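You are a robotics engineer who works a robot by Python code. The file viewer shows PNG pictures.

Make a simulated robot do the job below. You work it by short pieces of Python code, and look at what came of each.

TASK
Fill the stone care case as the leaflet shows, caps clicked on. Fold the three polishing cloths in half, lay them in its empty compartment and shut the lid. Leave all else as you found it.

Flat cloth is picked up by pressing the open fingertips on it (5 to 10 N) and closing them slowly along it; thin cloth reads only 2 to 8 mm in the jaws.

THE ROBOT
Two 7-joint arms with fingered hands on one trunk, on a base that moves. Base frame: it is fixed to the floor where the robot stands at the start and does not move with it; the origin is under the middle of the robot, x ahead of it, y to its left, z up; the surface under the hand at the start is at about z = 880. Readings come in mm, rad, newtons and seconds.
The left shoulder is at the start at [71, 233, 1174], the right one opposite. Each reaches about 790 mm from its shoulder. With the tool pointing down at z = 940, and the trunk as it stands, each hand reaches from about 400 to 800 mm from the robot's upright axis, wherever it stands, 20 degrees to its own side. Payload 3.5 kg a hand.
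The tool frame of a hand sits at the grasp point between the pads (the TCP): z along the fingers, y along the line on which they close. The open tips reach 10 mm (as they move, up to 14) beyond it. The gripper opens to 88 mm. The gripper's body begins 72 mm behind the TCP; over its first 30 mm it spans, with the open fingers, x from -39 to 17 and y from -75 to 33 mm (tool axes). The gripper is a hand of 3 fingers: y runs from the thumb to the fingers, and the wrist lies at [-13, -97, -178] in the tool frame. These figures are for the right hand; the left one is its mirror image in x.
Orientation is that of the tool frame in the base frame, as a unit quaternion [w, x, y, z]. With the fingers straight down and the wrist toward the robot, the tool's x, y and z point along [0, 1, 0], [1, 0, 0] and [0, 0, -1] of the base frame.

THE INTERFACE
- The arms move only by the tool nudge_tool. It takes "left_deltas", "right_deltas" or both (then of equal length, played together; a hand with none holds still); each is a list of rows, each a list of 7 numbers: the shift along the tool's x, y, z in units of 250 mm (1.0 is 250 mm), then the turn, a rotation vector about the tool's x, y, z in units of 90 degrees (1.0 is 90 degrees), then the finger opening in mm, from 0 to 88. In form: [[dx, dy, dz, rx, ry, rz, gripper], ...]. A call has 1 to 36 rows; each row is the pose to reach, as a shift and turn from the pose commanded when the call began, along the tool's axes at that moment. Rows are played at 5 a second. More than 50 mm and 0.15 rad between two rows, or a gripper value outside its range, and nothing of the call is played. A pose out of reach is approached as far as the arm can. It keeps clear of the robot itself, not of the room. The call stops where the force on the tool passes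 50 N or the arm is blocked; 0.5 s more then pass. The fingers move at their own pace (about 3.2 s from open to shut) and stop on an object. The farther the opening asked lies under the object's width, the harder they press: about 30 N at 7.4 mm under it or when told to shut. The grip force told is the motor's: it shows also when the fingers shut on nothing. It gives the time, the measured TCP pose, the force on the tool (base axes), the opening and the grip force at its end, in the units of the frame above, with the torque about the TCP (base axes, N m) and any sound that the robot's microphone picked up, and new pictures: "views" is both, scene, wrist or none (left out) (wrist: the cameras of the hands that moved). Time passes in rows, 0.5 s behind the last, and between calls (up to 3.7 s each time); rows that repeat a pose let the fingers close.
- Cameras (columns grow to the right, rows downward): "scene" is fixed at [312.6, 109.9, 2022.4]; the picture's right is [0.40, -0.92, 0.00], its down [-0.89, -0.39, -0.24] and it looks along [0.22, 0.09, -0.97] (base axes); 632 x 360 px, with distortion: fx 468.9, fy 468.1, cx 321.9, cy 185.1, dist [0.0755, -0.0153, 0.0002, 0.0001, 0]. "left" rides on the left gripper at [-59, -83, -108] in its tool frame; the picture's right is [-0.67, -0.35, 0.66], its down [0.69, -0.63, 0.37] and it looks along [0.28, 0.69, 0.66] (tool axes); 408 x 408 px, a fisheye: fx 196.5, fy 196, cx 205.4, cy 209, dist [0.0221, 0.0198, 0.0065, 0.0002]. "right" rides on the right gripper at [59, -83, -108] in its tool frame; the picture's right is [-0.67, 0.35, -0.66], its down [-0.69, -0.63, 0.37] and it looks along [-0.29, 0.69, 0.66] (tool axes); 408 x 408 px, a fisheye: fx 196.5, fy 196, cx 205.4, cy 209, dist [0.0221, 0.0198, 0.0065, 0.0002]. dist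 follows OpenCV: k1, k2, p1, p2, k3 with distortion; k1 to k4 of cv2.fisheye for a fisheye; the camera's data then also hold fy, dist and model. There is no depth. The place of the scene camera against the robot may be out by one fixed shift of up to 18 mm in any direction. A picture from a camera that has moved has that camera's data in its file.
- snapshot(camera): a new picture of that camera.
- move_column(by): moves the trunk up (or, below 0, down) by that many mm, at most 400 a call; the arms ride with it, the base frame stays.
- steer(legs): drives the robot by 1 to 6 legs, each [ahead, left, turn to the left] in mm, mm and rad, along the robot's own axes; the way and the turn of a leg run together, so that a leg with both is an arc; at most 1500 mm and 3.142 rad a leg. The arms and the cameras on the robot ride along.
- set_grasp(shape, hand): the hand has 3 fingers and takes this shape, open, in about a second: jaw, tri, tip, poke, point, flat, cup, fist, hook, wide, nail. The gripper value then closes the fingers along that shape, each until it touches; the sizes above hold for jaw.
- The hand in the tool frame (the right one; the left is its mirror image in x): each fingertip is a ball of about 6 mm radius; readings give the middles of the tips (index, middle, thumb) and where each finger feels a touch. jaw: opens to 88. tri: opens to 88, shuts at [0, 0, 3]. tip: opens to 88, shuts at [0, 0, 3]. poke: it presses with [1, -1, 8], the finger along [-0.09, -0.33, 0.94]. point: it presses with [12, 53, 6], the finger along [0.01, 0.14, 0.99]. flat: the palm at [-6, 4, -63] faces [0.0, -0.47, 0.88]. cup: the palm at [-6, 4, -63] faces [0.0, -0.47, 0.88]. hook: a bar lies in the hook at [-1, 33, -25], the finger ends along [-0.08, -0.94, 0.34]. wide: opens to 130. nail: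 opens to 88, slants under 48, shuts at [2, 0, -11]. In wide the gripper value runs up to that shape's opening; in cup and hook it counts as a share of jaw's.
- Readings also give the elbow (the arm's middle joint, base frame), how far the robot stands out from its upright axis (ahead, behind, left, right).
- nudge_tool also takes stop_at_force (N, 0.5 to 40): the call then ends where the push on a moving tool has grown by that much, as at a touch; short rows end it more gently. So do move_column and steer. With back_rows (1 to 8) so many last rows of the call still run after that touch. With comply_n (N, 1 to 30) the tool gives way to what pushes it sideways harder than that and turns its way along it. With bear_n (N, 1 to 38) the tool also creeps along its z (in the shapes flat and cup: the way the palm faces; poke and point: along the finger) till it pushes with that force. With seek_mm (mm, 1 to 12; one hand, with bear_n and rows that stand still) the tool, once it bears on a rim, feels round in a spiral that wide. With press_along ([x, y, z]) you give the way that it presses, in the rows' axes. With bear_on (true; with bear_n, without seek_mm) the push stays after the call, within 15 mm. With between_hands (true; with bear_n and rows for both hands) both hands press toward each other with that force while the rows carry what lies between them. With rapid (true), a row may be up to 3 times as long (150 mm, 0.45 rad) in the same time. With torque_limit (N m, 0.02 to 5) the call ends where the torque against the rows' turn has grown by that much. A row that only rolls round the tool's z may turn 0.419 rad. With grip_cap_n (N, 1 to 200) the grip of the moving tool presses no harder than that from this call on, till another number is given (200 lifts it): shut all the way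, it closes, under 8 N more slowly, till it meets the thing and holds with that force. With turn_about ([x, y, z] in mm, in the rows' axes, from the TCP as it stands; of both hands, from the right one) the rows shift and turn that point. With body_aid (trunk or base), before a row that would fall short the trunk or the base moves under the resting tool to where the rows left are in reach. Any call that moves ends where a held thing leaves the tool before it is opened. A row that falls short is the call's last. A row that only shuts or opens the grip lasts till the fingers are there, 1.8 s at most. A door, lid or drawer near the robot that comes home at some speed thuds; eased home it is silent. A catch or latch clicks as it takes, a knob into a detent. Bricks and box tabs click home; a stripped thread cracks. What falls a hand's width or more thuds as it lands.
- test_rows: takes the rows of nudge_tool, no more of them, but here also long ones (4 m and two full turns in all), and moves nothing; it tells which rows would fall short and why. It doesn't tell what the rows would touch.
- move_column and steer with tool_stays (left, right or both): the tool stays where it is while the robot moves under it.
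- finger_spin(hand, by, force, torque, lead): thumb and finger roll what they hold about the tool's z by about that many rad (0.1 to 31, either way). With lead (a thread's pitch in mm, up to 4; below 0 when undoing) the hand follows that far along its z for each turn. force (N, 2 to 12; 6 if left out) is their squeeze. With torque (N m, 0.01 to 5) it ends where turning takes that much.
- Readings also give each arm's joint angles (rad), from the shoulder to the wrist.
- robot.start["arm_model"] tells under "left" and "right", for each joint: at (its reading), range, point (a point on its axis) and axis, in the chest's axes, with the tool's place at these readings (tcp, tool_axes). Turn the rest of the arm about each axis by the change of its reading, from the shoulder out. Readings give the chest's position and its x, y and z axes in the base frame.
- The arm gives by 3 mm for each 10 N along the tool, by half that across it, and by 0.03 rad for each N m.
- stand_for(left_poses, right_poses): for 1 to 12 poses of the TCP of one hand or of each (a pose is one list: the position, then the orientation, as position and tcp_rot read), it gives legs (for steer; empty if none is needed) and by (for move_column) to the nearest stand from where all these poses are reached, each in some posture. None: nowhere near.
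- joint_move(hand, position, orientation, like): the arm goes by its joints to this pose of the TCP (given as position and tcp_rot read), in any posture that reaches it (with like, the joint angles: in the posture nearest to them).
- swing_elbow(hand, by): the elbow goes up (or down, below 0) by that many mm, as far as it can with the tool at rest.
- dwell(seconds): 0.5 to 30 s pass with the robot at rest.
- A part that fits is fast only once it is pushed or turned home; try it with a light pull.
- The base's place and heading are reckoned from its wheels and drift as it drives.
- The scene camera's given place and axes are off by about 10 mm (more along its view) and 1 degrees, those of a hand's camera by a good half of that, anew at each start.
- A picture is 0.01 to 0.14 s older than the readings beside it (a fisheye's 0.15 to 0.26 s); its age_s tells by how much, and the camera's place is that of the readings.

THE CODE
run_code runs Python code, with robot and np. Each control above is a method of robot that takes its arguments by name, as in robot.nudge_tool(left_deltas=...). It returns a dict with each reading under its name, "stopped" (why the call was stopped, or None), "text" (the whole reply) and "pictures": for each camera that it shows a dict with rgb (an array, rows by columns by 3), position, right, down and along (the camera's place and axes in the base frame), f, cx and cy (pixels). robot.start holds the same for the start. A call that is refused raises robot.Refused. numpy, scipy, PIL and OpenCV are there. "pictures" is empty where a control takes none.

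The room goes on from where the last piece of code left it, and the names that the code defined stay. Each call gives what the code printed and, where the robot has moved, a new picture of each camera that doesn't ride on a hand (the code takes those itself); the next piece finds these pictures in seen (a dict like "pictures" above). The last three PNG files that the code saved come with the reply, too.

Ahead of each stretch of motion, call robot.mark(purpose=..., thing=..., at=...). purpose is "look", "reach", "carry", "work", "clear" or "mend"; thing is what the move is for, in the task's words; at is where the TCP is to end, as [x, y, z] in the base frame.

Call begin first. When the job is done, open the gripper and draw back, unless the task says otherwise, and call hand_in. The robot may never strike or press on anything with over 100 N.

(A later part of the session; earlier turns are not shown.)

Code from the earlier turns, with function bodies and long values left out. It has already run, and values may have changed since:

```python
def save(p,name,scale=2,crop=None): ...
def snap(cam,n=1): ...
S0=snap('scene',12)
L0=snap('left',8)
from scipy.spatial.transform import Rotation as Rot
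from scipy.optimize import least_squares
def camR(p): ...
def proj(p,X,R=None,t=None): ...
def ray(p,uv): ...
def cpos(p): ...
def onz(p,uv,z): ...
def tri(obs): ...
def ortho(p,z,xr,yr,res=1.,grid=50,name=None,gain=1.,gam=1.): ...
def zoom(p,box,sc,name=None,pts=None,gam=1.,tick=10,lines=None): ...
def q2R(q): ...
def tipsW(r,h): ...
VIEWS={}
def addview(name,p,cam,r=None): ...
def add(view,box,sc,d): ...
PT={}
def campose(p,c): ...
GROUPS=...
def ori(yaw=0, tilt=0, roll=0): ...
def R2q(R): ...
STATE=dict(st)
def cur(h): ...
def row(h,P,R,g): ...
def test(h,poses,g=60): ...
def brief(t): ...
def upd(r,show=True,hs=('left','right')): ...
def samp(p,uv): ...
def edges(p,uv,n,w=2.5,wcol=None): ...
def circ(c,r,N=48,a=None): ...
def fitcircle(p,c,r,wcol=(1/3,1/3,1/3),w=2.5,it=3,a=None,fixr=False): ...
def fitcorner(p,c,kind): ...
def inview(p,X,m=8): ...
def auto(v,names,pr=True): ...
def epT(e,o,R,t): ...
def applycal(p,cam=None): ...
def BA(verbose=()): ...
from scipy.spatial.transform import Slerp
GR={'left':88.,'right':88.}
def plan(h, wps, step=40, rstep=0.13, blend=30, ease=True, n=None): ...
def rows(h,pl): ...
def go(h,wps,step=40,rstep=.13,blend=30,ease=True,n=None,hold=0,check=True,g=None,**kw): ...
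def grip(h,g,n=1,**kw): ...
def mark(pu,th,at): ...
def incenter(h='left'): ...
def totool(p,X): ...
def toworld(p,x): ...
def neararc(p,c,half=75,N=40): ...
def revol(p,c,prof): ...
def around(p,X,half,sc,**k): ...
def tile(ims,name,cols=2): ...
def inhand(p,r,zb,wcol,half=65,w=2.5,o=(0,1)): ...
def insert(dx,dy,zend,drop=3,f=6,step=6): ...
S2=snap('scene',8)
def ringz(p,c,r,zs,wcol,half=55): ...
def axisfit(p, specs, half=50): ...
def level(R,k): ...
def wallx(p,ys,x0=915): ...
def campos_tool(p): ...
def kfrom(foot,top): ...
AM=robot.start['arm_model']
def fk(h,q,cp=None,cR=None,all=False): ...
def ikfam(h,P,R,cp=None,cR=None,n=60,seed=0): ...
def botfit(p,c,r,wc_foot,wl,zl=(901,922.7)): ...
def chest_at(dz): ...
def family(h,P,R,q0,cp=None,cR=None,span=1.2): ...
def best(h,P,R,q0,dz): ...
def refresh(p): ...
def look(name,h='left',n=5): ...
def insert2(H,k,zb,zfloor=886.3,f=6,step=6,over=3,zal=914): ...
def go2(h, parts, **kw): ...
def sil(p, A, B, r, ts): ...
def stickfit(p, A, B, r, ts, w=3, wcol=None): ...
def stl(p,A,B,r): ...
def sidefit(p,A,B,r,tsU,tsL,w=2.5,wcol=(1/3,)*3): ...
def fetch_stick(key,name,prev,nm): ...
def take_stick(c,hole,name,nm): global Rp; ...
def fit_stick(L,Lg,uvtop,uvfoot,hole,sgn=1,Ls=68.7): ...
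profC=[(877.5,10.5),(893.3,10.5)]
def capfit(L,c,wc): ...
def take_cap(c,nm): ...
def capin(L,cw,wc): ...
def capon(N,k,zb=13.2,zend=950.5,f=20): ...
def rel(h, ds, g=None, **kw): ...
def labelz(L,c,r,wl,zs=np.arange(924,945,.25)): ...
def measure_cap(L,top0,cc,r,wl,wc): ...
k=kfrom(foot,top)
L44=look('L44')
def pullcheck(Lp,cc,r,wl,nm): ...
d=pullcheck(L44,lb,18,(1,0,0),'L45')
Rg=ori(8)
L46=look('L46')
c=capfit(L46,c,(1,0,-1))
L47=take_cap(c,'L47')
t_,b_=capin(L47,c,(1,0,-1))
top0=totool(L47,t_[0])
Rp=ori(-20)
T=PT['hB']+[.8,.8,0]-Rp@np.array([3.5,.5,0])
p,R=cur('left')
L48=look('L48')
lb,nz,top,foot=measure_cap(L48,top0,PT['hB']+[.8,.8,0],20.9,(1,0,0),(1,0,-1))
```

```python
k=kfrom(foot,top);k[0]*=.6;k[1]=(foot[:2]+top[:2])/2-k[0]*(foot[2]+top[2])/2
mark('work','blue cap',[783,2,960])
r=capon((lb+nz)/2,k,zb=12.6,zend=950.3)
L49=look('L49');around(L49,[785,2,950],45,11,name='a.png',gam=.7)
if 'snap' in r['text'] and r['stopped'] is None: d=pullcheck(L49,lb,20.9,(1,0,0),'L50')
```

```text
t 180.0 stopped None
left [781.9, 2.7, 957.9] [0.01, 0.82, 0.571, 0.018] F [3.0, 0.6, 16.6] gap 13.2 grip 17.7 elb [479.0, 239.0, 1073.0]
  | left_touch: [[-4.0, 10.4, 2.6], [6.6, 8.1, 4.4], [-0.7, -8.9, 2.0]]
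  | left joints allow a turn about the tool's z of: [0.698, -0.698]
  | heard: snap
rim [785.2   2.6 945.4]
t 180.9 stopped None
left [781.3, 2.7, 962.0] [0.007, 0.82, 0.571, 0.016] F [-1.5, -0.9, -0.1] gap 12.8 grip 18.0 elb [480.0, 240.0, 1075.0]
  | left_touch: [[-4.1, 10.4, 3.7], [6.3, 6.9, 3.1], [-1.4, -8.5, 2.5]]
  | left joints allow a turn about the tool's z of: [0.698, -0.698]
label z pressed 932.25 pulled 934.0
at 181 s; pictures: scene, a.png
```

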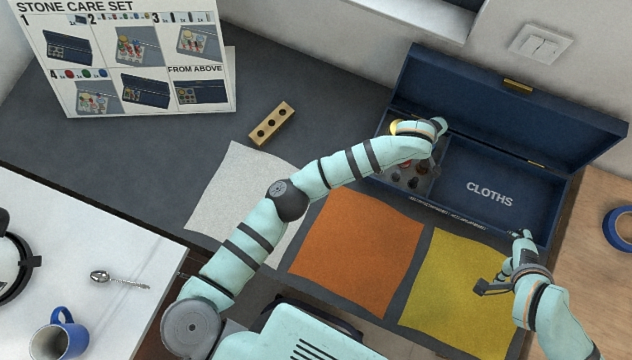

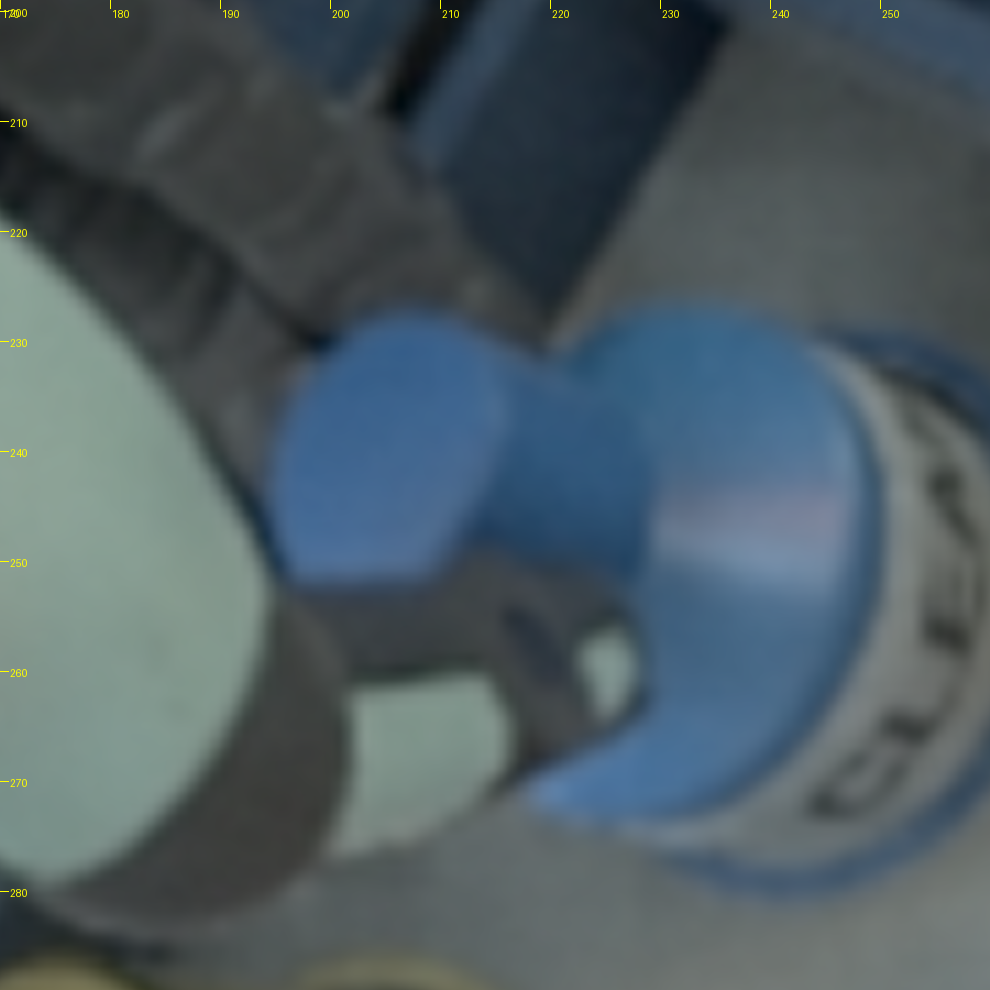

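```python
tile([zoom(L,(185,215,275,285),9,gam=.7) for L in(L49,VIEWS['L50'])],'c.png')
rel('left',[[0,0,-1.5],[0,0,-3]])
p,R=cur('left');mark('clear','blue cap',[p[0],p[1],1010]);grip('left',31)
applycal(S0);applycal(S2)
ortho(S0,933.2,(600,900),(-380,160),.35,25,'a.png',gam=.6)
ortho(S2,878.2,(320,640),(-380,500),.55,25,'b.png',gam=.8)
print({n:PT[n][:2] for n in GROUPS['cloth']})
```

```text
t 181.6 stopped None
left [781.7, 2.7, 960.1] [0.007, 0.82, 0.571, 0.016] F [-1.6, -0.8, -0.4] gap 12.8 grip 17.7 elb [479.0, 239.0, 1075.0]
  | left_touch: [[-3.7, 9.7, 2.4], [6.0, 5.9, 2.8], [-0.8, -9.7, 2.0]]
  | left joints allow a turn about the tool's z of: [0.698, -0.698]
t 183.0 stopped None
left [780.9, 2.5, 959.5] [0.007, 0.82, 0.571, 0.016] F [-1.3, -0.5, 0.1] gap 31.5 grip 0.0 elb [479.0, 240.0, 1074.0]
  | left_mean force: [-1.38, -0.59, 0.06]
  | right_mean force: [-3.2, -2.76, 1.53]
  | left joints allow a turn about the tool's z of: [0.698, -0.698]
  tips [[-5.2, 21.6, 3.7], [8.6, 21.6, 3.4], [0.3, -21.9, 1.7]]
{'oFL': array([613.2, 178.9]), 'oFR': array([602.2, -72. ]), 'oNL': array([359.2, 192.4]), 'oNR': array([348.4, -58. ]), 'yFL': array([608. , -96.8]), 'yFR': array([ 608.3, -346.9]), 'yNL': array([354.3, -93.9]), 'yNR': array([ 353.4, -345.4]), 'wFL': array([609.1, 465.3]), 'wFR': array([606.6, 213.5]), 'wNL': array([354.5, 469.1]), 'wNR': array([352.4, 218.3])}
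at 183 s; pictures: scene, c.png, a.png, b.png
```

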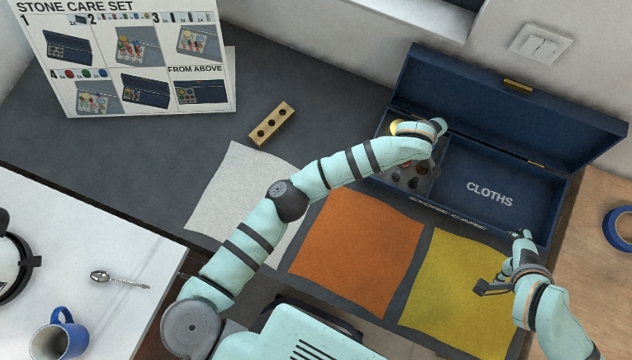

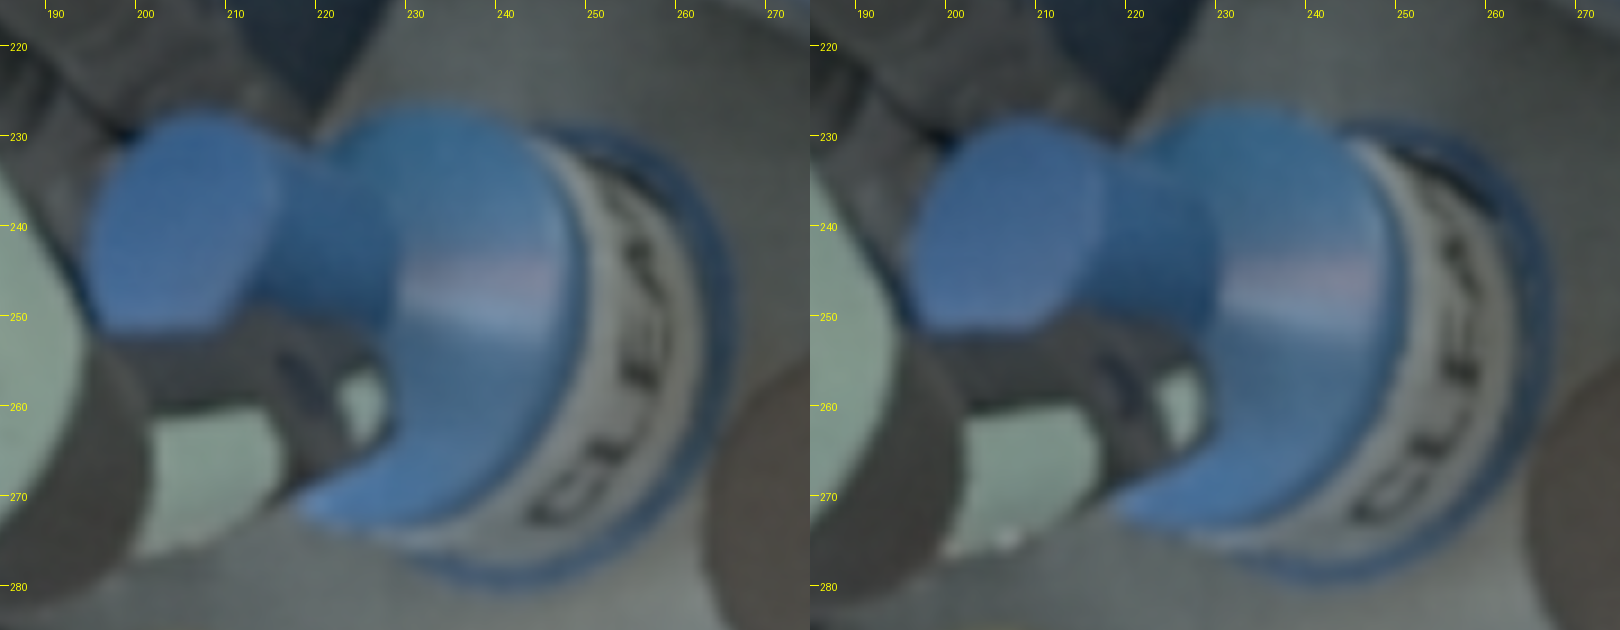

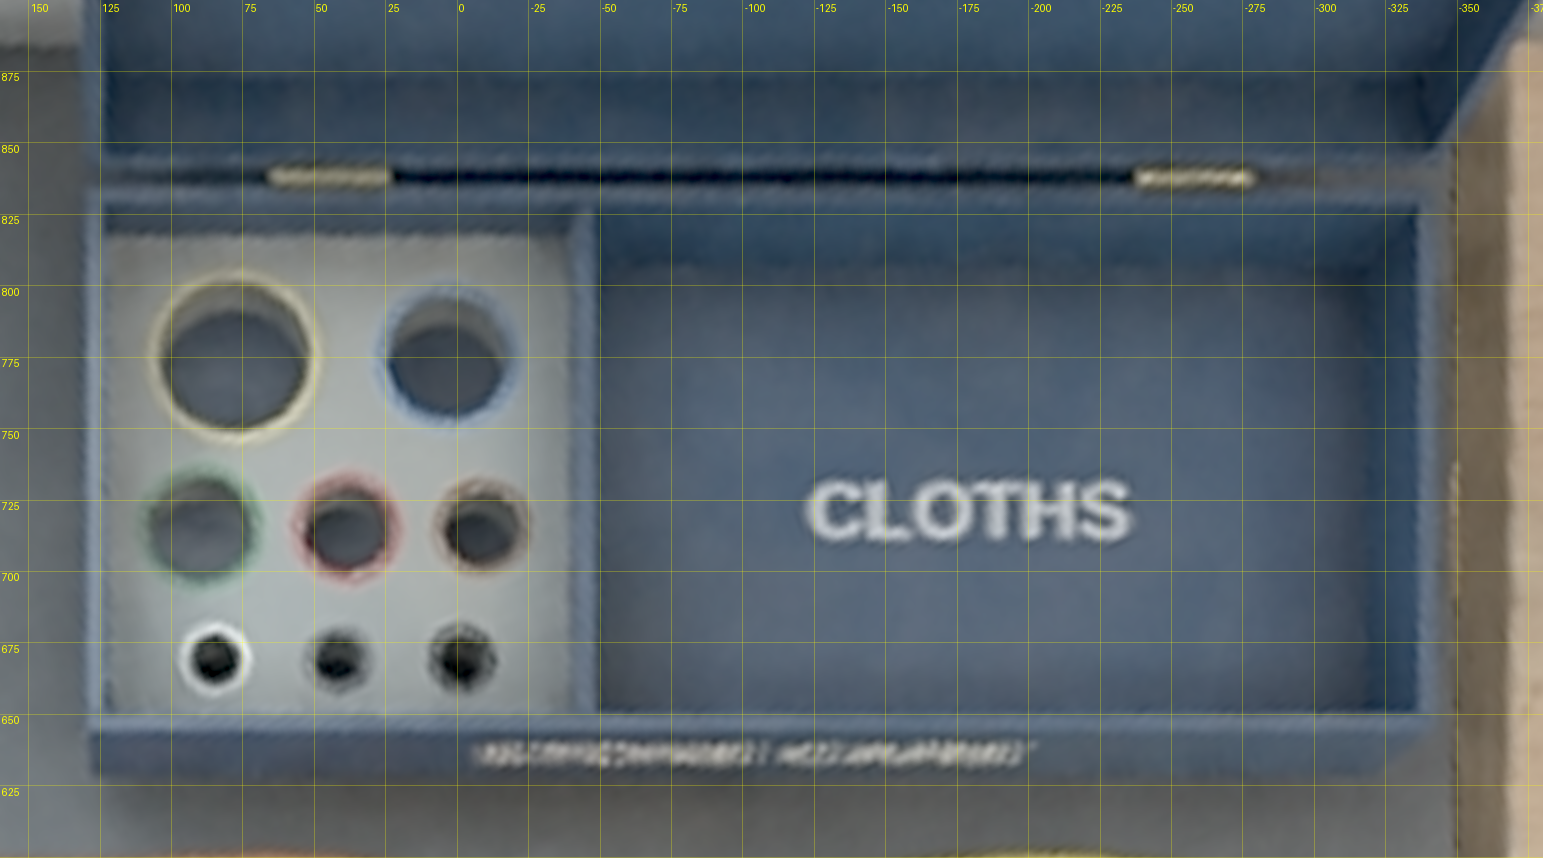

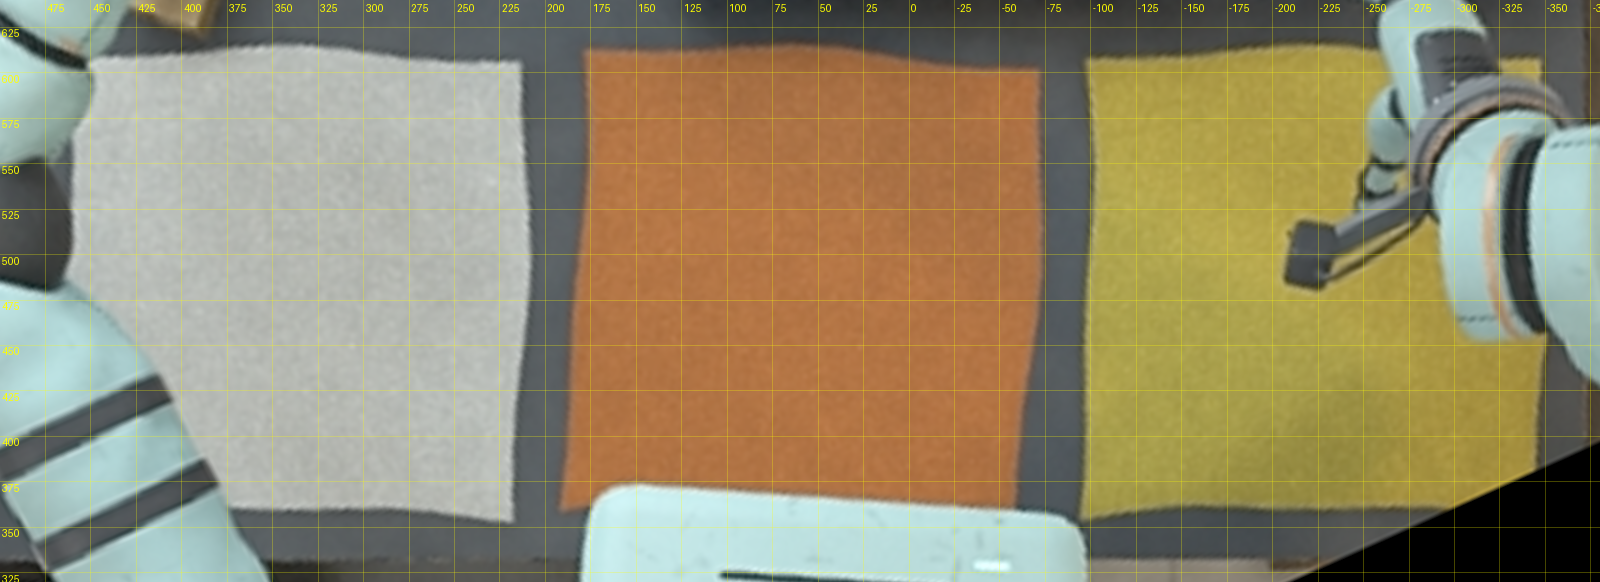

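```python
print(STATE['right_joint angles'],STATE['left_joint angles'],STATE['trunk travel left (down, up)'],STATE['chest position'])
def best2(h,P,R,base,dz):
    cp,cR=chest_at(dz);cp=cp+[base[0]-86,base[1]-63.4,0];rg=np.array(AM[h]['range']);P=np.array(P,float)
    q0=np.array([1.9,1.5,-1.3,1.9,1.9,-1.7,1.6]) if h=='left' else np.array([1.9,1.5,-1.3,1.9,-1.9,1.7,-2.4])
    def f(q,a3):
        a,b=fk(h,q,cp,cR);return np.r_[(a-P)/100,Rot.from_matrix(R.T@b).as_rotvec(),q[2]-a3]
    out=[]
    for a3 in(-1.9,-1.6,-1.3,-1.,-.7):
        s=least_squares(f,q0,args=(a3,),max_nfev=40)
        if s.cost<1e-6: out.append((np.minimum(s.x-rg[:,0],rg[:,1]-s.x).min(),fk(h,s.x,cp,cR,True)[2][3]))
    if not out: return 'none'
    b=max(out,key=lambda t:t[0]);return f'{b[0]:.2f}'
R0_=ori()
for dz in(-5,):
  for base in([86,63],[50,100],[50,0]):
    print(dz,base,'white',[best2(h,[481,y,z],R0_,base,dz) for h,y in(('left',442),('right',232)) for z in(890,1060)])
  for base in([86,-130],[50,-130],[30,-130],[30,-60]):
    print(dz,base,'orange',[best2(h,[481,y,z],R0_,base,dz) for h,y in(('left',160),('right',-50)) for z in(890,1040)],'yellow',[best2(h,[481,y,z],R0_,base,dz) for h,y in(('left',-120),('right',-328)) for z in(890,1040)],'case',[best2(h,[780,y,z],R0_,base,dz) for h,y in(('left',-88),('right',-296)) for z in(900,1000)])
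```

```text
[1.677, 1.642, -0.813, 2.164, -2.147, 1.838, -2.735] [1.679, 0.213, -0.77, 0.822, 1.206, -1.478, 0.922] [-172.0, 283.0] [124.7, 65.8, 1090.4]
-5 [86, 63] white ['0.21', '0.20', '0.38', '0.62']
-5 [50, 100] white ['0.26', '0.24', '0.52', '0.69']
-5 [50, 0] white ['0.47', '0.44', '0.24', '0.41']
-5 [86, -130] orange ['0.07', '0.03', '0.38', '0.54'] yellow ['0.35', '0.30', '-0.14', '-0.01'] case ['0.77', '0.86', '0.67', '0.50']
-5 [50, -130] orange ['0.20', '0.16', '0.40', '0.57'] yellow ['0.45', '0.41', '-0.04', '0.12'] case ['none', '0.32', '0.37', '0.26']
-5 [30, -130] orange ['0.27', '0.23', '0.41', '0.57'] yellow ['0.53', '0.48', '0.02', '0.18'] case ['none', 'none', '0.08', '0.06']
-5 [30, -60] orange ['0.24', '0.20', '0.25', '0.50'] yellow ['0.66', '0.67', '0.09', '0.21'] case ['none', 'none', '-0.04', '-0.07']
at 183 s; pictures: none, as the robot has not moved
```

```python
for dz in(-5,-25):
  for base in([80,-230],[60,-200],[60,-240],[45,-200]):
    print(dz,base,'orange',[best2(h,[481,y,z],R0_,base,dz) for h,y in(('left',160),('right',-50)) for z in(890,1020)],'yellow',[best2(h,[481,y,z],R0_,base,dz) for h,y in(('left',-120),('right',-328)) for z in(890,1020)],'case',[best2(h,[780,y,z],R0_,base,dz) for h,y in(('left',-88),('right',-296)) for z in(900,1000)])
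```

```text
-5 [80, -230] orange ['0.25', '0.21', '0.35', '0.55'] yellow ['0.17', '0.09', '-0.05', '0.08'] case ['0.97', '1.03', '0.67', '0.54']
-5 [60, -200] orange ['0.26', '0.21', '0.46', '0.59'] yellow ['0.28', '0.21', '-0.04', '0.11'] case ['0.72', '0.80', '0.51', '0.40']
-5 [60, -240] orange ['0.34', '0.29', '0.33', '0.53'] yellow ['0.20', '0.16', '0.01', '0.17'] case ['0.80', '0.86', '0.48', '0.38']
-5 [45, -200] orange ['0.31', '0.26', '0.47', '0.58'] yellow ['0.32', '0.26', '0.00', '0.16'] case ['0.49', '0.61', '0.33', '0.26']
-25 [80, -230] orange ['0.20', '0.20', '0.38', '0.58'] yellow ['0.11', '0.07', '0.02', '0.07'] case ['1.06', '1.09', '0.67', '0.55']
-25 [60, -200] orange ['0.20', '0.20', '0.48', '0.66'] yellow ['0.22', '0.19', '0.02', '0.10'] case ['0.85', '0.87', '0.58', '0.42']
-25 [60, -240] orange ['0.29', '0.28', '0.36', '0.55'] yellow ['0.15', '0.14', '0.07', '0.15'] case ['0.91', '0.94', '0.56', '0.41']
-25 [45, -200] orange ['0.25', '0.24', '0.50', '0.65'] yellow ['0.27', '0.24', '0.06', '0.15'] case ['0.68', '0.71', '0.44', '0.30']
at 183 s; pictures: none, as the robot has not moved
```

```python
def both(wl,wr,n=None,step=40,blend=35,ease=True,hold=0,run=True,**kw):
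    N=n or max(len(plan('left',wl,step,.13,blend,ease)),len(plan('right',wr,step,.13,blend,ease)))
    a=plan('left',wl,step,.13,blend,ease,N);b=plan('right',wr,step,.13,blend,ease,N);a+=[a[-1]]*hold;b+=[b[-1]]*hold
    ra,rb=rows('left',a),rows('right',b)
    t=robot.test_rows(left_deltas=ra,right_deltas=rb)['text']
    if not t.startswith('every row') or not run: print('NOT RUN:',t);return None
    r=robot.nudge_tool(left_deltas=ra,right_deltas=rb,**kw);GR['left']=a[-1][2];GR['right']=b[-1][2];upd(r);return r
r=upd(robot.move_column(by=48))
pl,Rl=cur('left');pr,Rr=cur('right')
PL=np.array([481.7,441.,0]);PR=np.array([480,231.,0]);Rc=ori(0.7,-1)
mark('reach','white cloth',[PL[0],PL[1],892])
r=both([([pl[0]-15,pl[1]+15,1025],Rl,36),([PL[0]+20,PL[1]-30,1000],Rc,52),([PL[0],PL[1],925],Rc,52)],[([PR[0]+8,PR[1]-50,1020],Rc,56),([PR[0],PR[1],925],Rc,52)])
L51=look('L51');R4=look('R4','right')
cp_=np.array([PT[n] for n in GROUPS['cloth']])
tile([zoom(p,(0,0,408,408),2,gam=.8,tick=50,pts=proj(p,cp_)) for p in(L51,R4)],'a.png')
tile([ortho(p,878.2,(320,640),(180,500),.4,25,gam=.8) for p in(L51,R4)],'b.png')
```

```text
t 184.2 stopped None
left [781.6, 2.6, 1006.3] [0.006, 0.82, 0.571, 0.018] F [-0.7, -0.3, 0.2] gap 31.7 grip 0.0 elb [447.0, 200.0, 1127.0]
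right [545.6, -202.1, 1157.0] [-0.002, 0.709, 0.705, 0.001] F [-1.0, -1.6, 0.9] gap 87.8 grip 0.0 elb [282.0, -430.0, 1244.0]
t 187.7 stopped stopped in row 16 (left hand): the arm was blocked (forearm on something outside); the commanded pose is now the measured one
left [494.3, 418.2, 978.1] [0.001, 0.704, 0.71, -0.004] F [-1.1, 0.3, 1.1] gap 50.4 grip 0.0 elb [227.0, 526.0, 945.0]
right [484.0, 209.2, 967.6] [-0.004, 0.705, 0.71, -0.007] F [-2.0, -3.4, -0.2] gap 52.7 grip 0.0 elb [442.0, -74.0, 1230.0]
  | left joints allow a turn about the tool's z of: [1.92, -1.047]
  | right joints allow a turn about the tool's z of: [0.524, -1.222]
  | the left forearm leant on something, up to 56 N
  | hardest press of base, trunk or arm so far: 53 N
  | stops so far: 1
  | stopped in row 16 (left hand): the arm was blocked (forearm on something outside); the commanded pose is now the measured one
at 188 s; hardest press of base, trunk or arm so far: 53 N; pictures: scene, a.png, b.png
```

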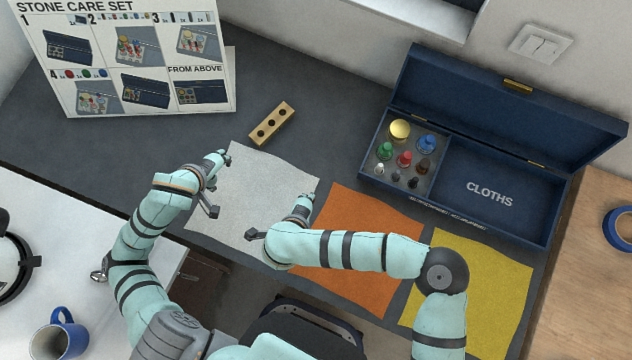

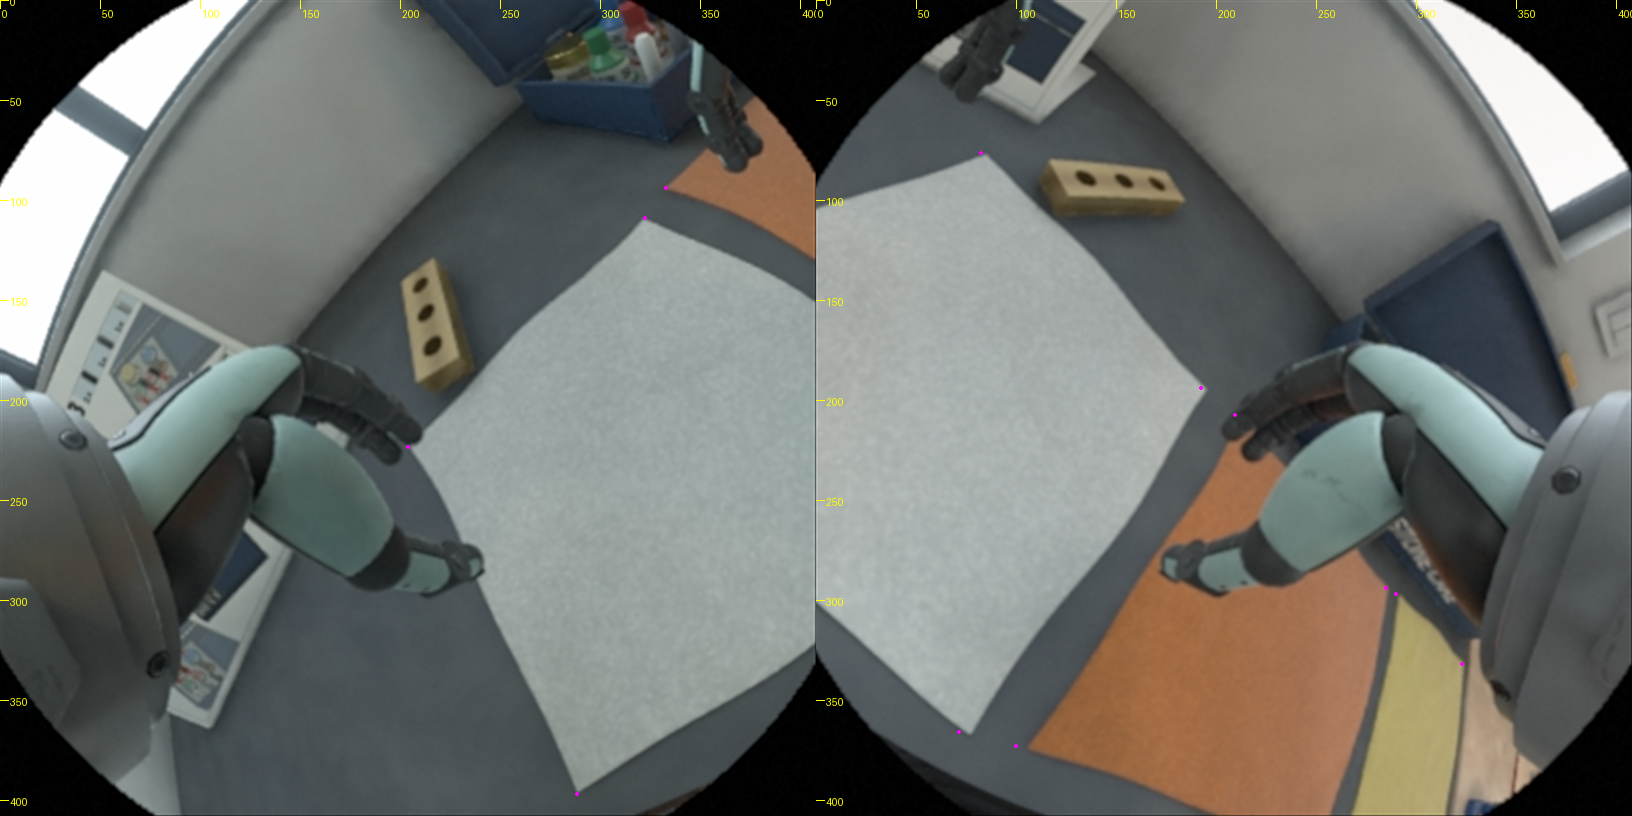

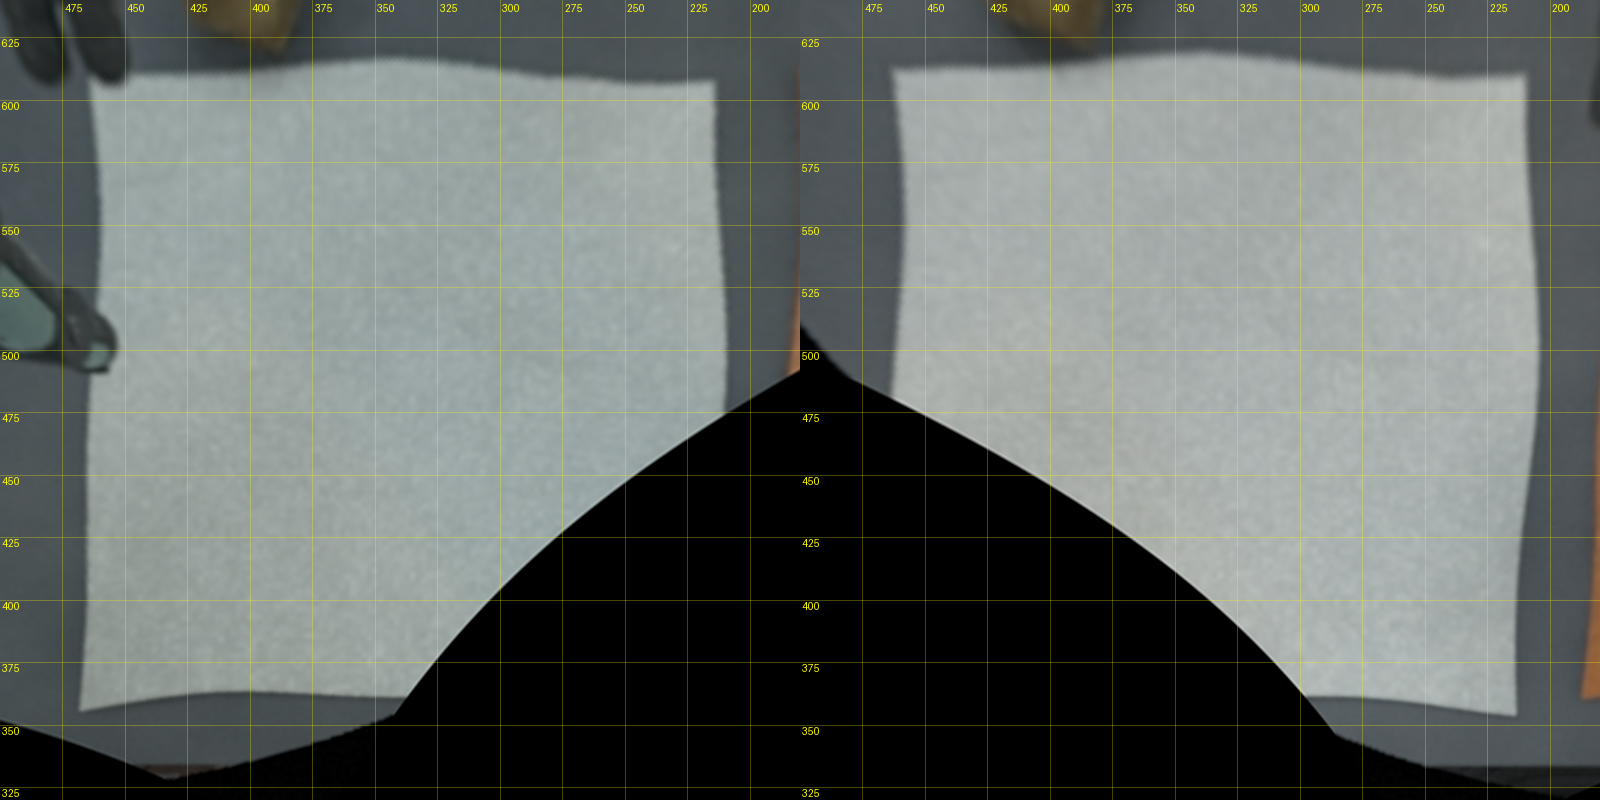

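```python
print(r['text'])
np.set_printoptions(precision=2)
q0=STATE['left_joint angles'];p,R=cur('left')
P_,R_,pts=fk('left',q0,all=True);print(pts.round())
for q,m,e in family('left',P_,R_,q0,span=2.2): print('  ',q,round(m,2),e.round())
np.set_printoptions(precision=1)
S4=snap('scene',6);S4['cam']='scene';applycal(S4)
tile([zoom(S2,(0,190,200,360),4),zoom(S4,(0,190,200,360),4)],'a.png')
```

```text
time_s: 187.7
left_position: [494.3, 418.2, 978.1]
left_tcp_rot: [0.001, 0.704, 0.71, -0.004]
left_ft_force: [-1.1, 0.3, 1.1]
left_ft_torque: [0.11, -0.28, -0.02]
left_finger_gap: 50.4
left_grip_force: 0.0
left_shape: jaw
left_fingertips: [[-5.5, 32.2, 3.9], [9.1, 31.9, 3.3], [-0.2, -31.9, 2.5]]
left_joint angles: [0.318, 0.81, 0.367, 2.361, 1.782, -2.407, 1.351]
left_elbow: [227.0, 526.0, 945.0]
right_position: [484.0, 209.2, 967.6]
right_tcp_rot: [-0.004, 0.705, 0.71, -0.007]
right_ft_force: [-2.0, -3.4, -0.2]
right_ft_torque: [0.4, -0.28, 0.29]
right_finger_gap: 52.7
right_grip_force: 0.0
right_shape: jaw
right_fingertips: [[4.4, 32.3, 3.6], [-8.6, 32.8, 3.3], [0.1, -33.1, 2.0]]
right_joint angles: [2.018, 0.208, -1.518, 1.723, -2.52, 1.805, -1.721]
right_elbow: [442.0, -74.0, 1230.0]
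left joints allow a turn about the tool's z of: [1.92, -1.047]
right joints allow a turn about the tool's z of: [0.524, -1.222]
the left forearm leant on something, up to 56 N
trunk travel left (down, up): [-220.0, 234.0]
robot x, y, heading: [85.8, 63.2, -0.0]
stands out: [460.0, 260.0, 540.0, 310.0]
chest position: [103.9, 67.2, 1142.7]
chest axes: [[0.9889, -0.0042, -0.1487], [0.0042, 1.0, 0.0001], [0.1487, -0.0007, 0.9889]]
hardest press of base, trunk or arm so far: 53 N
stops so far: 1
stopped in row 16 (left hand): the arm was blocked (forearm on something outside); the commanded pose is now the measured one
[[ 141.  240. 1138.]
 [ 148.  307. 1138.]
 [ 164.  372. 1077.]
 [ 227.  526.  945.]
 [ 296.  508. 1009.]
 [ 395.  432. 1159.]
 [ 428.  432. 1115.]]
   [ 1.62  1.99 -1.63  2.41  1.38 -0.97  1.29] 0.11 [ 171.  591. 1242.]
   [ 1.43  1.99 -1.43  2.41  1.39 -0.96  1.3 ] 0.11 [ 171.  590. 1246.]
   [ 1.23  1.99 -1.23  2.4   1.4  -0.94  1.3 ] 0.11 [ 171.  589. 1249.]
   [ 1.03  2.   -1.03  2.4   1.4  -0.92  1.3 ] 0.11 [ 172.  587. 1253.]
   [ 0.83  2.01 -0.83  2.39  1.41 -0.9   1.3 ] 0.12 [ 172.  585. 1257.]
   [ 0.62  2.03 -0.63  2.38  1.41 -0.87  1.31] 0.13 [ 173.  582. 1265.]
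   [ 0.4   2.08 -0.43  2.37  1.4  -0.8   1.32] 0.15 [ 176.  574. 1278.]
   [ 0.32  0.81  0.37  2.36  1.78 -2.41  1.35] 0.15 [227. 526. 945.]
   [ 1.36 -0.29  1.37  2.41  0.62 -2.87 -0.05] -0.01 [ 408.  178. 1023.]
   [ 1.56 -0.31  1.57  2.41  0.21 -2.53 -0.5 ] 0.09 [ 417.  160. 1069.]
   [ 1.75 -0.29  1.77  2.41 -0.05 -2.28 -0.8 ] 0.11 [ 422.  149. 1117.]
   [ 1.95 -0.24  1.97  2.4  -0.26 -2.04 -1.07] 0.11 [ 424.  146. 1171.]
   [ 2.15 -0.14  2.17  2.4  -0.45 -1.78 -1.32] 0.12 [ 420.  155. 1232.]
   [ 2.35  0.03  2.37  2.39 -0.62 -1.47 -1.59] 0.13 [ 406.  182. 1301.]
at 188 s; hardest press of base, trunk or arm so far: 53 N; pictures: a.png
```

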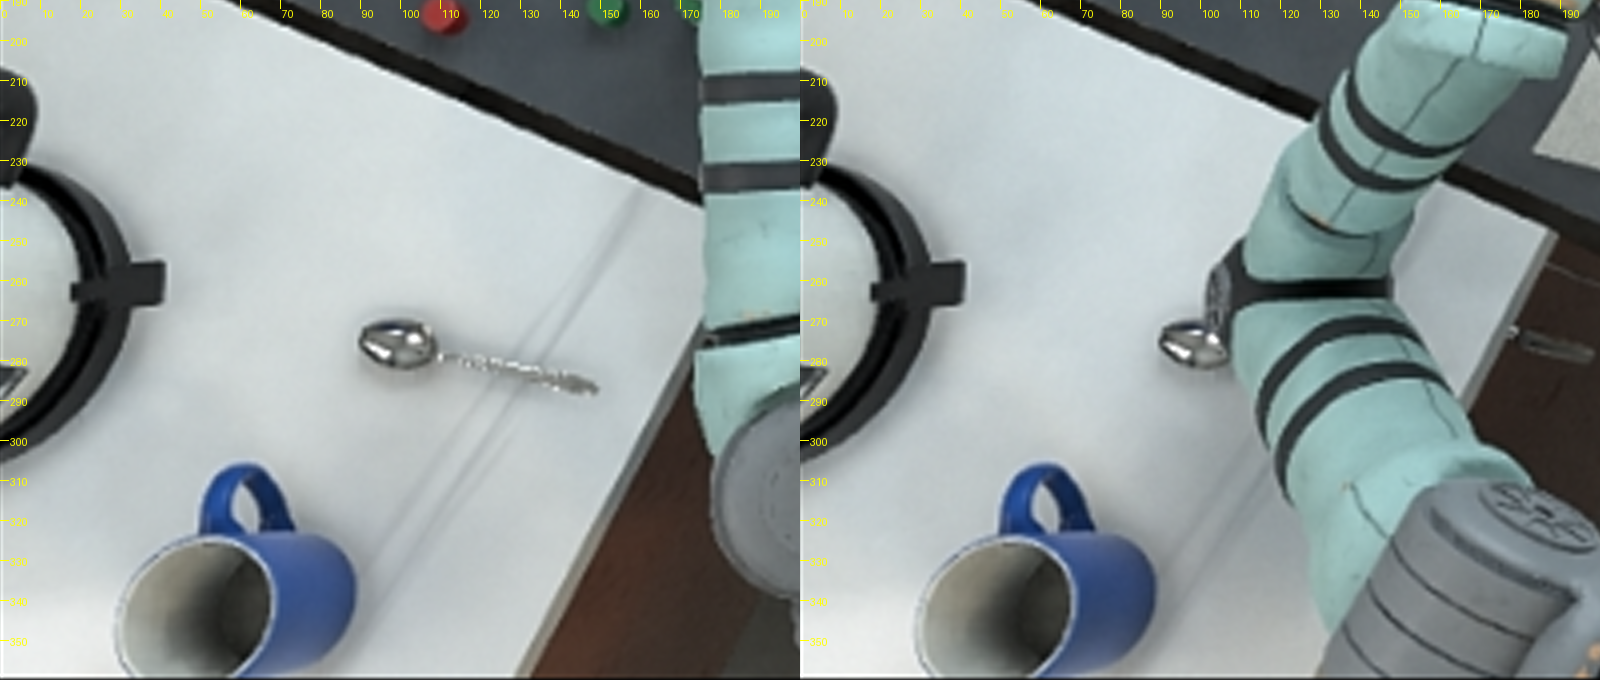

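```python
mark('mend','white cloth',STATE['left_position'])
r=upd(robot.swing_elbow(hand='left',by=310));print(STATE['left_joint angles'])
```

```text
t 189.7 stopped None
left [495.7, 420.7, 978.4] [0.003, 0.705, 0.71, -0.003] F [-0.9, 0.4, 1.0] gap 50.4 grip 0.1 elb [169.0, 595.0, 1228.0]
right [484.0, 210.0, 969.6] [-0.003, 0.705, 0.71, -0.007] F [-1.5, -2.4, 0.2] gap 52.7 grip 0.1 elb [441.0, -75.0, 1231.0]
  | left hand out of reach, approached as far as the arm can: row 1
  | the left forearm leant on something, up to 28 N
  | hardest press of base, trunk or arm so far: 53 N
  | stops so far: 1
[-0.688, 1.857, 0.74, 2.292, 1.456, -1.021, 1.271]
at 190 s; hardest press of base, trunk or arm so far: 53 N; pictures: scene
```

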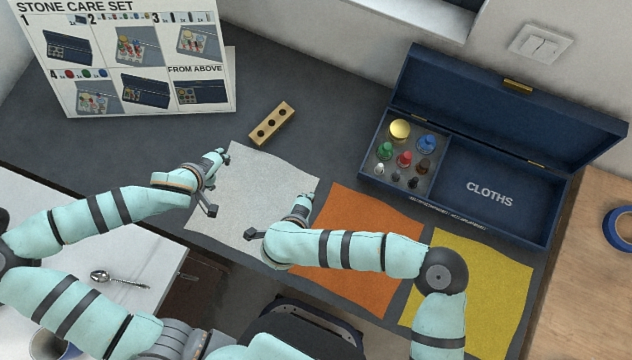

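```python
print('cabinet top',tri([(S0,np.array([186.5,247.5])),(L0,np.array([254.3,398.]))]))
def jac(h,q,cp,cR):
    m=AM[h];R=np.eye(3);t=np.zeros(3);ax=[];pt=[]
    for i in range(7):
        a=np.array(m['axis'][i]);a=a/np.linalg.norm(a);p=np.array(m['point'][i]);pt.append(R@p+t);ax.append(R@a)
        Ri=Rot.from_rotvec(a*(q[i]-m['at'][i])).as_matrix();t=t+R@(p-Ri@p);R=R@Ri
    P=R@np.array(m['tcp'])+t;J=np.array([np.r_[cR@np.cross(a,P-p)/1000,cR@a] for a,p in zip(ax,pt)]).T
    return J,cp+cR@P,cR@R@np.array(m['tool_axes']).T,cp+cR@pt[3]
def track(h,q,poses,chests,kmid=0,W=None):
    q=np.array(q,float);rg=np.array(AM[h]['range']);out=[]
    for (P,R),(cp,cR) in zip(poses,chests):
        for it in range(6):
            J,p,Rr,e=jac(h,q,cp,cR);err=np.r_[(P-p)/1000,Rot.from_matrix(R@Rr.T).as_rotvec()]
            Ji=J.T@np.linalg.inv(J@J.T+1e-5*np.eye(6));dq=Ji@err
            if it==0 and kmid: dq+=(np.eye(7)-Ji@J)@(-kmid*(q-rg.mean(1))/(rg[:,1]-rg[:,0])**2)
            q=np.clip(q+np.clip(dq,-.2,.2),rg[:,0],rg[:,1])
        out.append((q.copy(),jac(h,q,cp,cR)[3]))
    return out
def lin(ps,Rs,n=12):
    out=[]
    for i in range(len(ps)-1):
        sl=Slerp([0,1],Rot.from_matrix([Rs[i],Rs[i+1]]))
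        for t in np.linspace(0,1,n+1)[1:]: out.append((np.array(ps[i])*(1-t)+np.array(ps[i+1])*t,sl([t]).as_matrix()[0]))
    return out
np.set_printoptions(precision=2)
for km in(0,.5,2):
  for h,q0,ps,Rs in(('left',[1.679,.213,-.77,.822,1.206,-1.478,.922],[[781,2.5,959.5],[781.6,2.6,1006],[766,17,1025],[502,411,1000],[494,418,978]],[ori(-20)]*3+[Rc]*2),('right',[1.677,1.642,-.813,2.164,-2.147,1.838,-2.735],[[545,-201,1111],[545.6,-202,1157],[488,181,1020],[484,209,968]],[ori()]*4)):
    po=lin(ps,Rs);ch=[chest_at(-58+46*min(1,(i+1)/12)) for i in range(len(po))]
    o=track(h,q0,po,ch,km);print(km,h,o[11][1].round(),o[-1][0],o[-1][1].round())
print('real left [0.318 0.81 0.367 2.361 1.782 -2.407 1.351] (447,200,1127)->(227,526,945); right [2.018 0.208 -1.518 1.723 -2.52 1.805 -1.721] (282,-430,1244)->(442,-74,1230)')
qa=np.array(STATE['left_joint angles']);qb=np.array([1.62,1.99,-1.63,2.41,1.38,-.97,1.29])
for t in np.linspace(0,1,6):
    P_,R_,pts=fk('left',qa+(qb-qa)*t,all=True);print(P_.round(),pts[3].round())
np.set_printoptions(precision=1)
```

```text
cabinet top (array([316. , 440.5, 871.3]), [array([-0., -0.]), array([0., 0.])])
0 left [ 441.  181. 1165.] [ 0.13  1.43  0.17  2.33  1.59 -1.58  1.27] [ 180.  606. 1101.]
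0 right [ 283. -431. 1244.] [ 1.83  0.19 -1.37  1.73 -2.83  2.07 -1.93] [ 455.  -81. 1177.]
0.5 left [ 441.  180. 1164.] [ 0.18  1.28  0.2   2.33  1.62 -1.77  1.27] [ 188.  596. 1058.]
0.5 right [ 285. -431. 1241.] [ 2.02  0.21 -1.54  1.73 -2.53  1.8  -1.69] [ 444.  -72. 1232.]
2 left [ 440.  178. 1163.] [ 0.1   1.5   0.16  2.33  1.57 -1.5   1.27] [ 178.  608. 1119.]
2 right [ 287. -431. 1237.] [ 2.27  0.19 -1.75  1.73 -2.2   1.46 -1.47] [ 413.  -49. 1293.]
real left [0.318 0.81 0.367 2.361 1.782 -2.407 1.351] (447,200,1127)->(227,526,945); right [2.018 0.208 -1.518 1.723 -2.52 1.805 -1.721] (282,-430,1244)->(442,-74,1230)
[492. 421. 980.] [ 169.  597. 1227.]
[495. 414. 972.] [ 181.  596. 1227.]
[498. 414. 970.] [ 187.  594. 1234.]
[499. 419. 973.] [ 186.  592. 1241.]
[496. 423. 978.] [ 179.  592. 1245.]
[491. 419. 981.] [ 170.  594. 1242.]
at 190 s; hardest press of base, trunk or arm so far: 53 N; pictures: none, as the robot has not moved
```

```python
def chest_now(dx=0,dy=0): return np.array(STATE['chest position'])+[dx,dy,0],np.array(STATE['chest axes']).T
def sim(h,q,ps,Rs=None,off=(0,0),n=8,pr=True):
    Rs=Rs or [Rc]*len(ps);po=lin(ps,Rs,n);res=[]
    for km in(0,.5,1.5):
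        o=track(h,q,po,[chest_now(*off)]*len(po),km);E=np.array([e for _,e in o]);rg=np.array(AM[h]['range']);mm=min(np.minimum(a-rg[:,0],rg[:,1]-a).min() for a,_ in o)
        if pr: print(' ',h,km,'min elbow z',E[:,2].min().round(),'margin',round(mm,2),'end',o[-1][0].round(2).tolist(),E[-1].round())
        res.append(o[-1][0])
    return res[1]
for q in(qa,qb):
    print('start',q)
    q1=sim('left',q,[[495,421,978],[482,441,892],[482,441,1040]])
    sim('left',q1,[[436,148,1040],[560,-88,1040],[700,-88,1000],[780,-88,900],[780,-88,1000],[481,160,950]],off=(-46,-293))
q1=sim('right',STATE['right_joint angles'],[[484,210,969],[480,231,892],[480,231,1040]])
sim('right',q1,[[434,-62,1040],[560,-298,1040],[700,-298,1000],[780,-298,900],[780,-298,1000],[481,-50,950]],off=(-46,-293))
```

```text
start [-0.7  1.9  0.7  2.3  1.5 -1.   1.3]
  left 0 min elbow z 1208.0 margin 0.23 end [-0.64, 1.74, 0.94, 2.25, 1.78, -1.3, 1.13] [ 144.  604. 1209.]
  left 0.5 min elbow z 1181.0 margin 0.21 end [-0.33, 1.67, 0.7, 2.27, 1.81, -1.42, 1.16] [ 150.  609. 1182.]
  left 1.5 min elbow z 1159.0 margin 0.2 end [-0.16, 1.61, 0.58, 2.28, 1.82, -1.52, 1.18] [ 156.  611. 1160.]
  left 0 min elbow z 1226.0 margin 0.0 end [-1.15, 1.98, 1.04, 2.08, 1.39, -0.81, 1.15] [ 152.  294. 1239.]
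  left 0.5 min elbow z 1225.0 margin 0.0 end [-1.03, 1.98, 0.91, 2.08, 1.4, -0.8, 1.15] [ 152.  294. 1241.]
  left 1.5 min elbow z 1224.0 margin 0.0 end [-0.8, 2.0, 0.68, 2.1, 1.4, -0.78, 1.16] [ 153.  292. 1246.]
start [ 1.6  2.  -1.6  2.4  1.4 -1.   1.3]
  left 0 min elbow z 1228.0 margin 0.12 end [1.71, 2.1, -1.5, 2.36, 1.74, -1.12, 1.08] [ 138.  591. 1246.]
  left 0.5 min elbow z 1227.0 margin 0.12 end [1.36, 2.11, -1.18, 2.36, 1.75, -1.04, 1.07] [ 137.  585. 1263.]
  left 1.5 min elbow z 1224.0 margin 0.13 end [0.95, 2.17, -0.81, 2.34, 1.78, -0.91, 1.03] [ 136.  572. 1289.]
  left 0 min elbow z 1108.0 margin 0.15 end [0.9, 1.88, -0.98, 2.2, 1.39, -0.87, 1.16] [ 151.  303. 1227.]
  left 0.5 min elbow z 1077.0 margin 0.15 end [0.17, 1.72, -0.13, 2.16, 1.46, -1.07, 1.12] [ 142.  314. 1179.]
  left 1.5 min elbow z 1018.0 margin 0.15 end [0.18, 1.24, 0.15, 2.16, 1.52, -1.63, 1.07] [ 145.  301. 1045.]
  right 0 min elbow z 1175.0 margin 0.24 end [2.14, 0.22, -1.42, 1.63, -2.41, 1.86, -1.86] [ 427.  -63. 1269.]
  right 0.5 min elbow z 1192.0 margin 0.33 end [2.25, 0.23, -1.53, 1.63, -2.23, 1.69, -1.76] [ 412.  -58. 1298.]
  right 1.5 min elbow z 1216.0 margin 0.37 end [2.37, 0.23, -1.64, 1.63, -2.05, 1.52, -1.67] [ 392.  -50. 1325.]
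  right 0 min elbow z 1110.0 margin 0.0 end [2.09, 0.1, -1.68, 1.45, -2.29, 1.5, -1.7] [ 380. -330. 1237.]
  right 0.5 min elbow z 1108.0 margin 0.0 end [2.14, 0.09, -1.73, 1.45, -2.22, 1.44, -1.66] [ 374. -325. 1249.]
  right 1.5 min elbow z 1107.0 margin 0.0 end [2.17, 0.09, -1.76, 1.45, -2.18, 1.4, -1.64] [ 370. -322. 1255.]
at 190 s; hardest press of base, trunk or arm so far: 53 N; pictures: none, as the robot has not moved
```

```python
def rr(h,ps,R=None,g=0): return [row(h,P,Rc if R is None else R,g) for P in ps]
for o in((46,293),(26,293)):
  a=[[482,441,892],[482,441,1040]]+[[x+o[0],-88+o[1],z] for x,z in((560,1040),(700,1000),(780,900),(780,1000))]
  b=[[480,231,892],[480,231,1040]]+[[x+o[0],-298+o[1],z] for x,z in((560,1040),(700,1000),(780,900),(780,1000))]
  print(brief(robot.test_rows(left_deltas=rr('left',a),right_deltas=rr('right',b))['text']))
```

```text
right hand would fall short: row 5 (row 5: the arm is stretched; short by 4.0 mm and 0.0 rad; another posture of the arm reaches the last pose; )
every row is in reach
at 190 s; hardest press of base, trunk or arm so far: 53 N; pictures: scene
```

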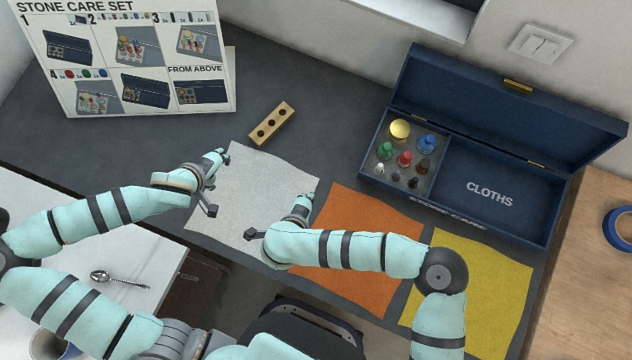

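```python
PL=np.array([483.5,440.,0]);PR=np.array([481.5,231.,0])
mark('reach','white cloth',[PL[0],PL[1],891])
r=both([([PL[0],PL[1],935],Rc,52),([PL[0],PL[1],897],Rc,52)],[([PR[0],PR[1],935],Rc,52),([PR[0],PR[1],897],Rc,52)],step=25,blend=20)
assert r['stopped'] is None and r['left_elbow'][2]>1100
mark('work','white cloth',[PL[0],PL[1],891])
z6=[0,0,0,0,0,0]
r=upd(robot.nudge_tool(left_deltas=[z6+[52]]*5,right_deltas=[z6+[52]]*5,bear_n=7))
print(r['left_fingertips'],r['right_fingertips'])
L52=look('L52');R5=look('R5','right')
tile([zoom(p,(100,120,320,340),4,gam=.8,tick=50) for p in(L52,R5)],'a.png')
```

```text
t 192.0 stopped None
left [484.8, 437.7, 896.1] [-0.006, 0.702, 0.713, -0.006] F [-0.4, -1.6, 0.3] gap 50.4 grip 0.2 elb [194.0, 586.0, 1239.0]
right [480.9, 230.0, 898.4] [-0.007, 0.704, 0.71, -0.007] F [-1.0, -1.6, -0.2] gap 52.7 grip 0.1 elb [437.0, -45.0, 1192.0]
  | left joints allow a turn about the tool's z of: [0.175, -1.222]
  | right joints allow a turn about the tool's z of: [0.349, -1.396]
  | hardest press of base, trunk or arm so far: 53 N
  | stops so far: 1
t 193.5 stopped None
left [484.4, 438.0, 890.8] [-0.004, 0.701, 0.713, -0.003] F [-0.3, -0.8, 6.7] gap 50.8 grip 0.1 elb [200.0, 584.0, 1241.0]
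right [481.2, 230.1, 891.5] [-0.005, 0.705, 0.71, -0.005] F [-1.1, -2.0, 6.2] gap 52.5 grip 0.1 elb [437.0, -43.0, 1188.0]
  | left_mean force: [-0.31, -0.81, 3.66]
  | right_mean force: [-0.86, -2.01, 2.94]
  | left joints allow a turn about the tool's z of: [0.175, -1.222]
  | right joints allow a turn about the tool's z of: [0.175, -1.396]
  | hardest press of base, trunk or arm so far: 53 N
  | stops so far: 1
[[-4.2, 32.1, 3.0], [9.1, 31.9, 3.3], [0.2, -32.9, 1.7]] [[4.4, 32.3, 3.6], [-8.6, 32.8, 3.3], [0.1, -33.1, 2.0]]
at 194 s; hardest press of base, trunk or arm so far: 53 N; pictures: scene, a.png
```

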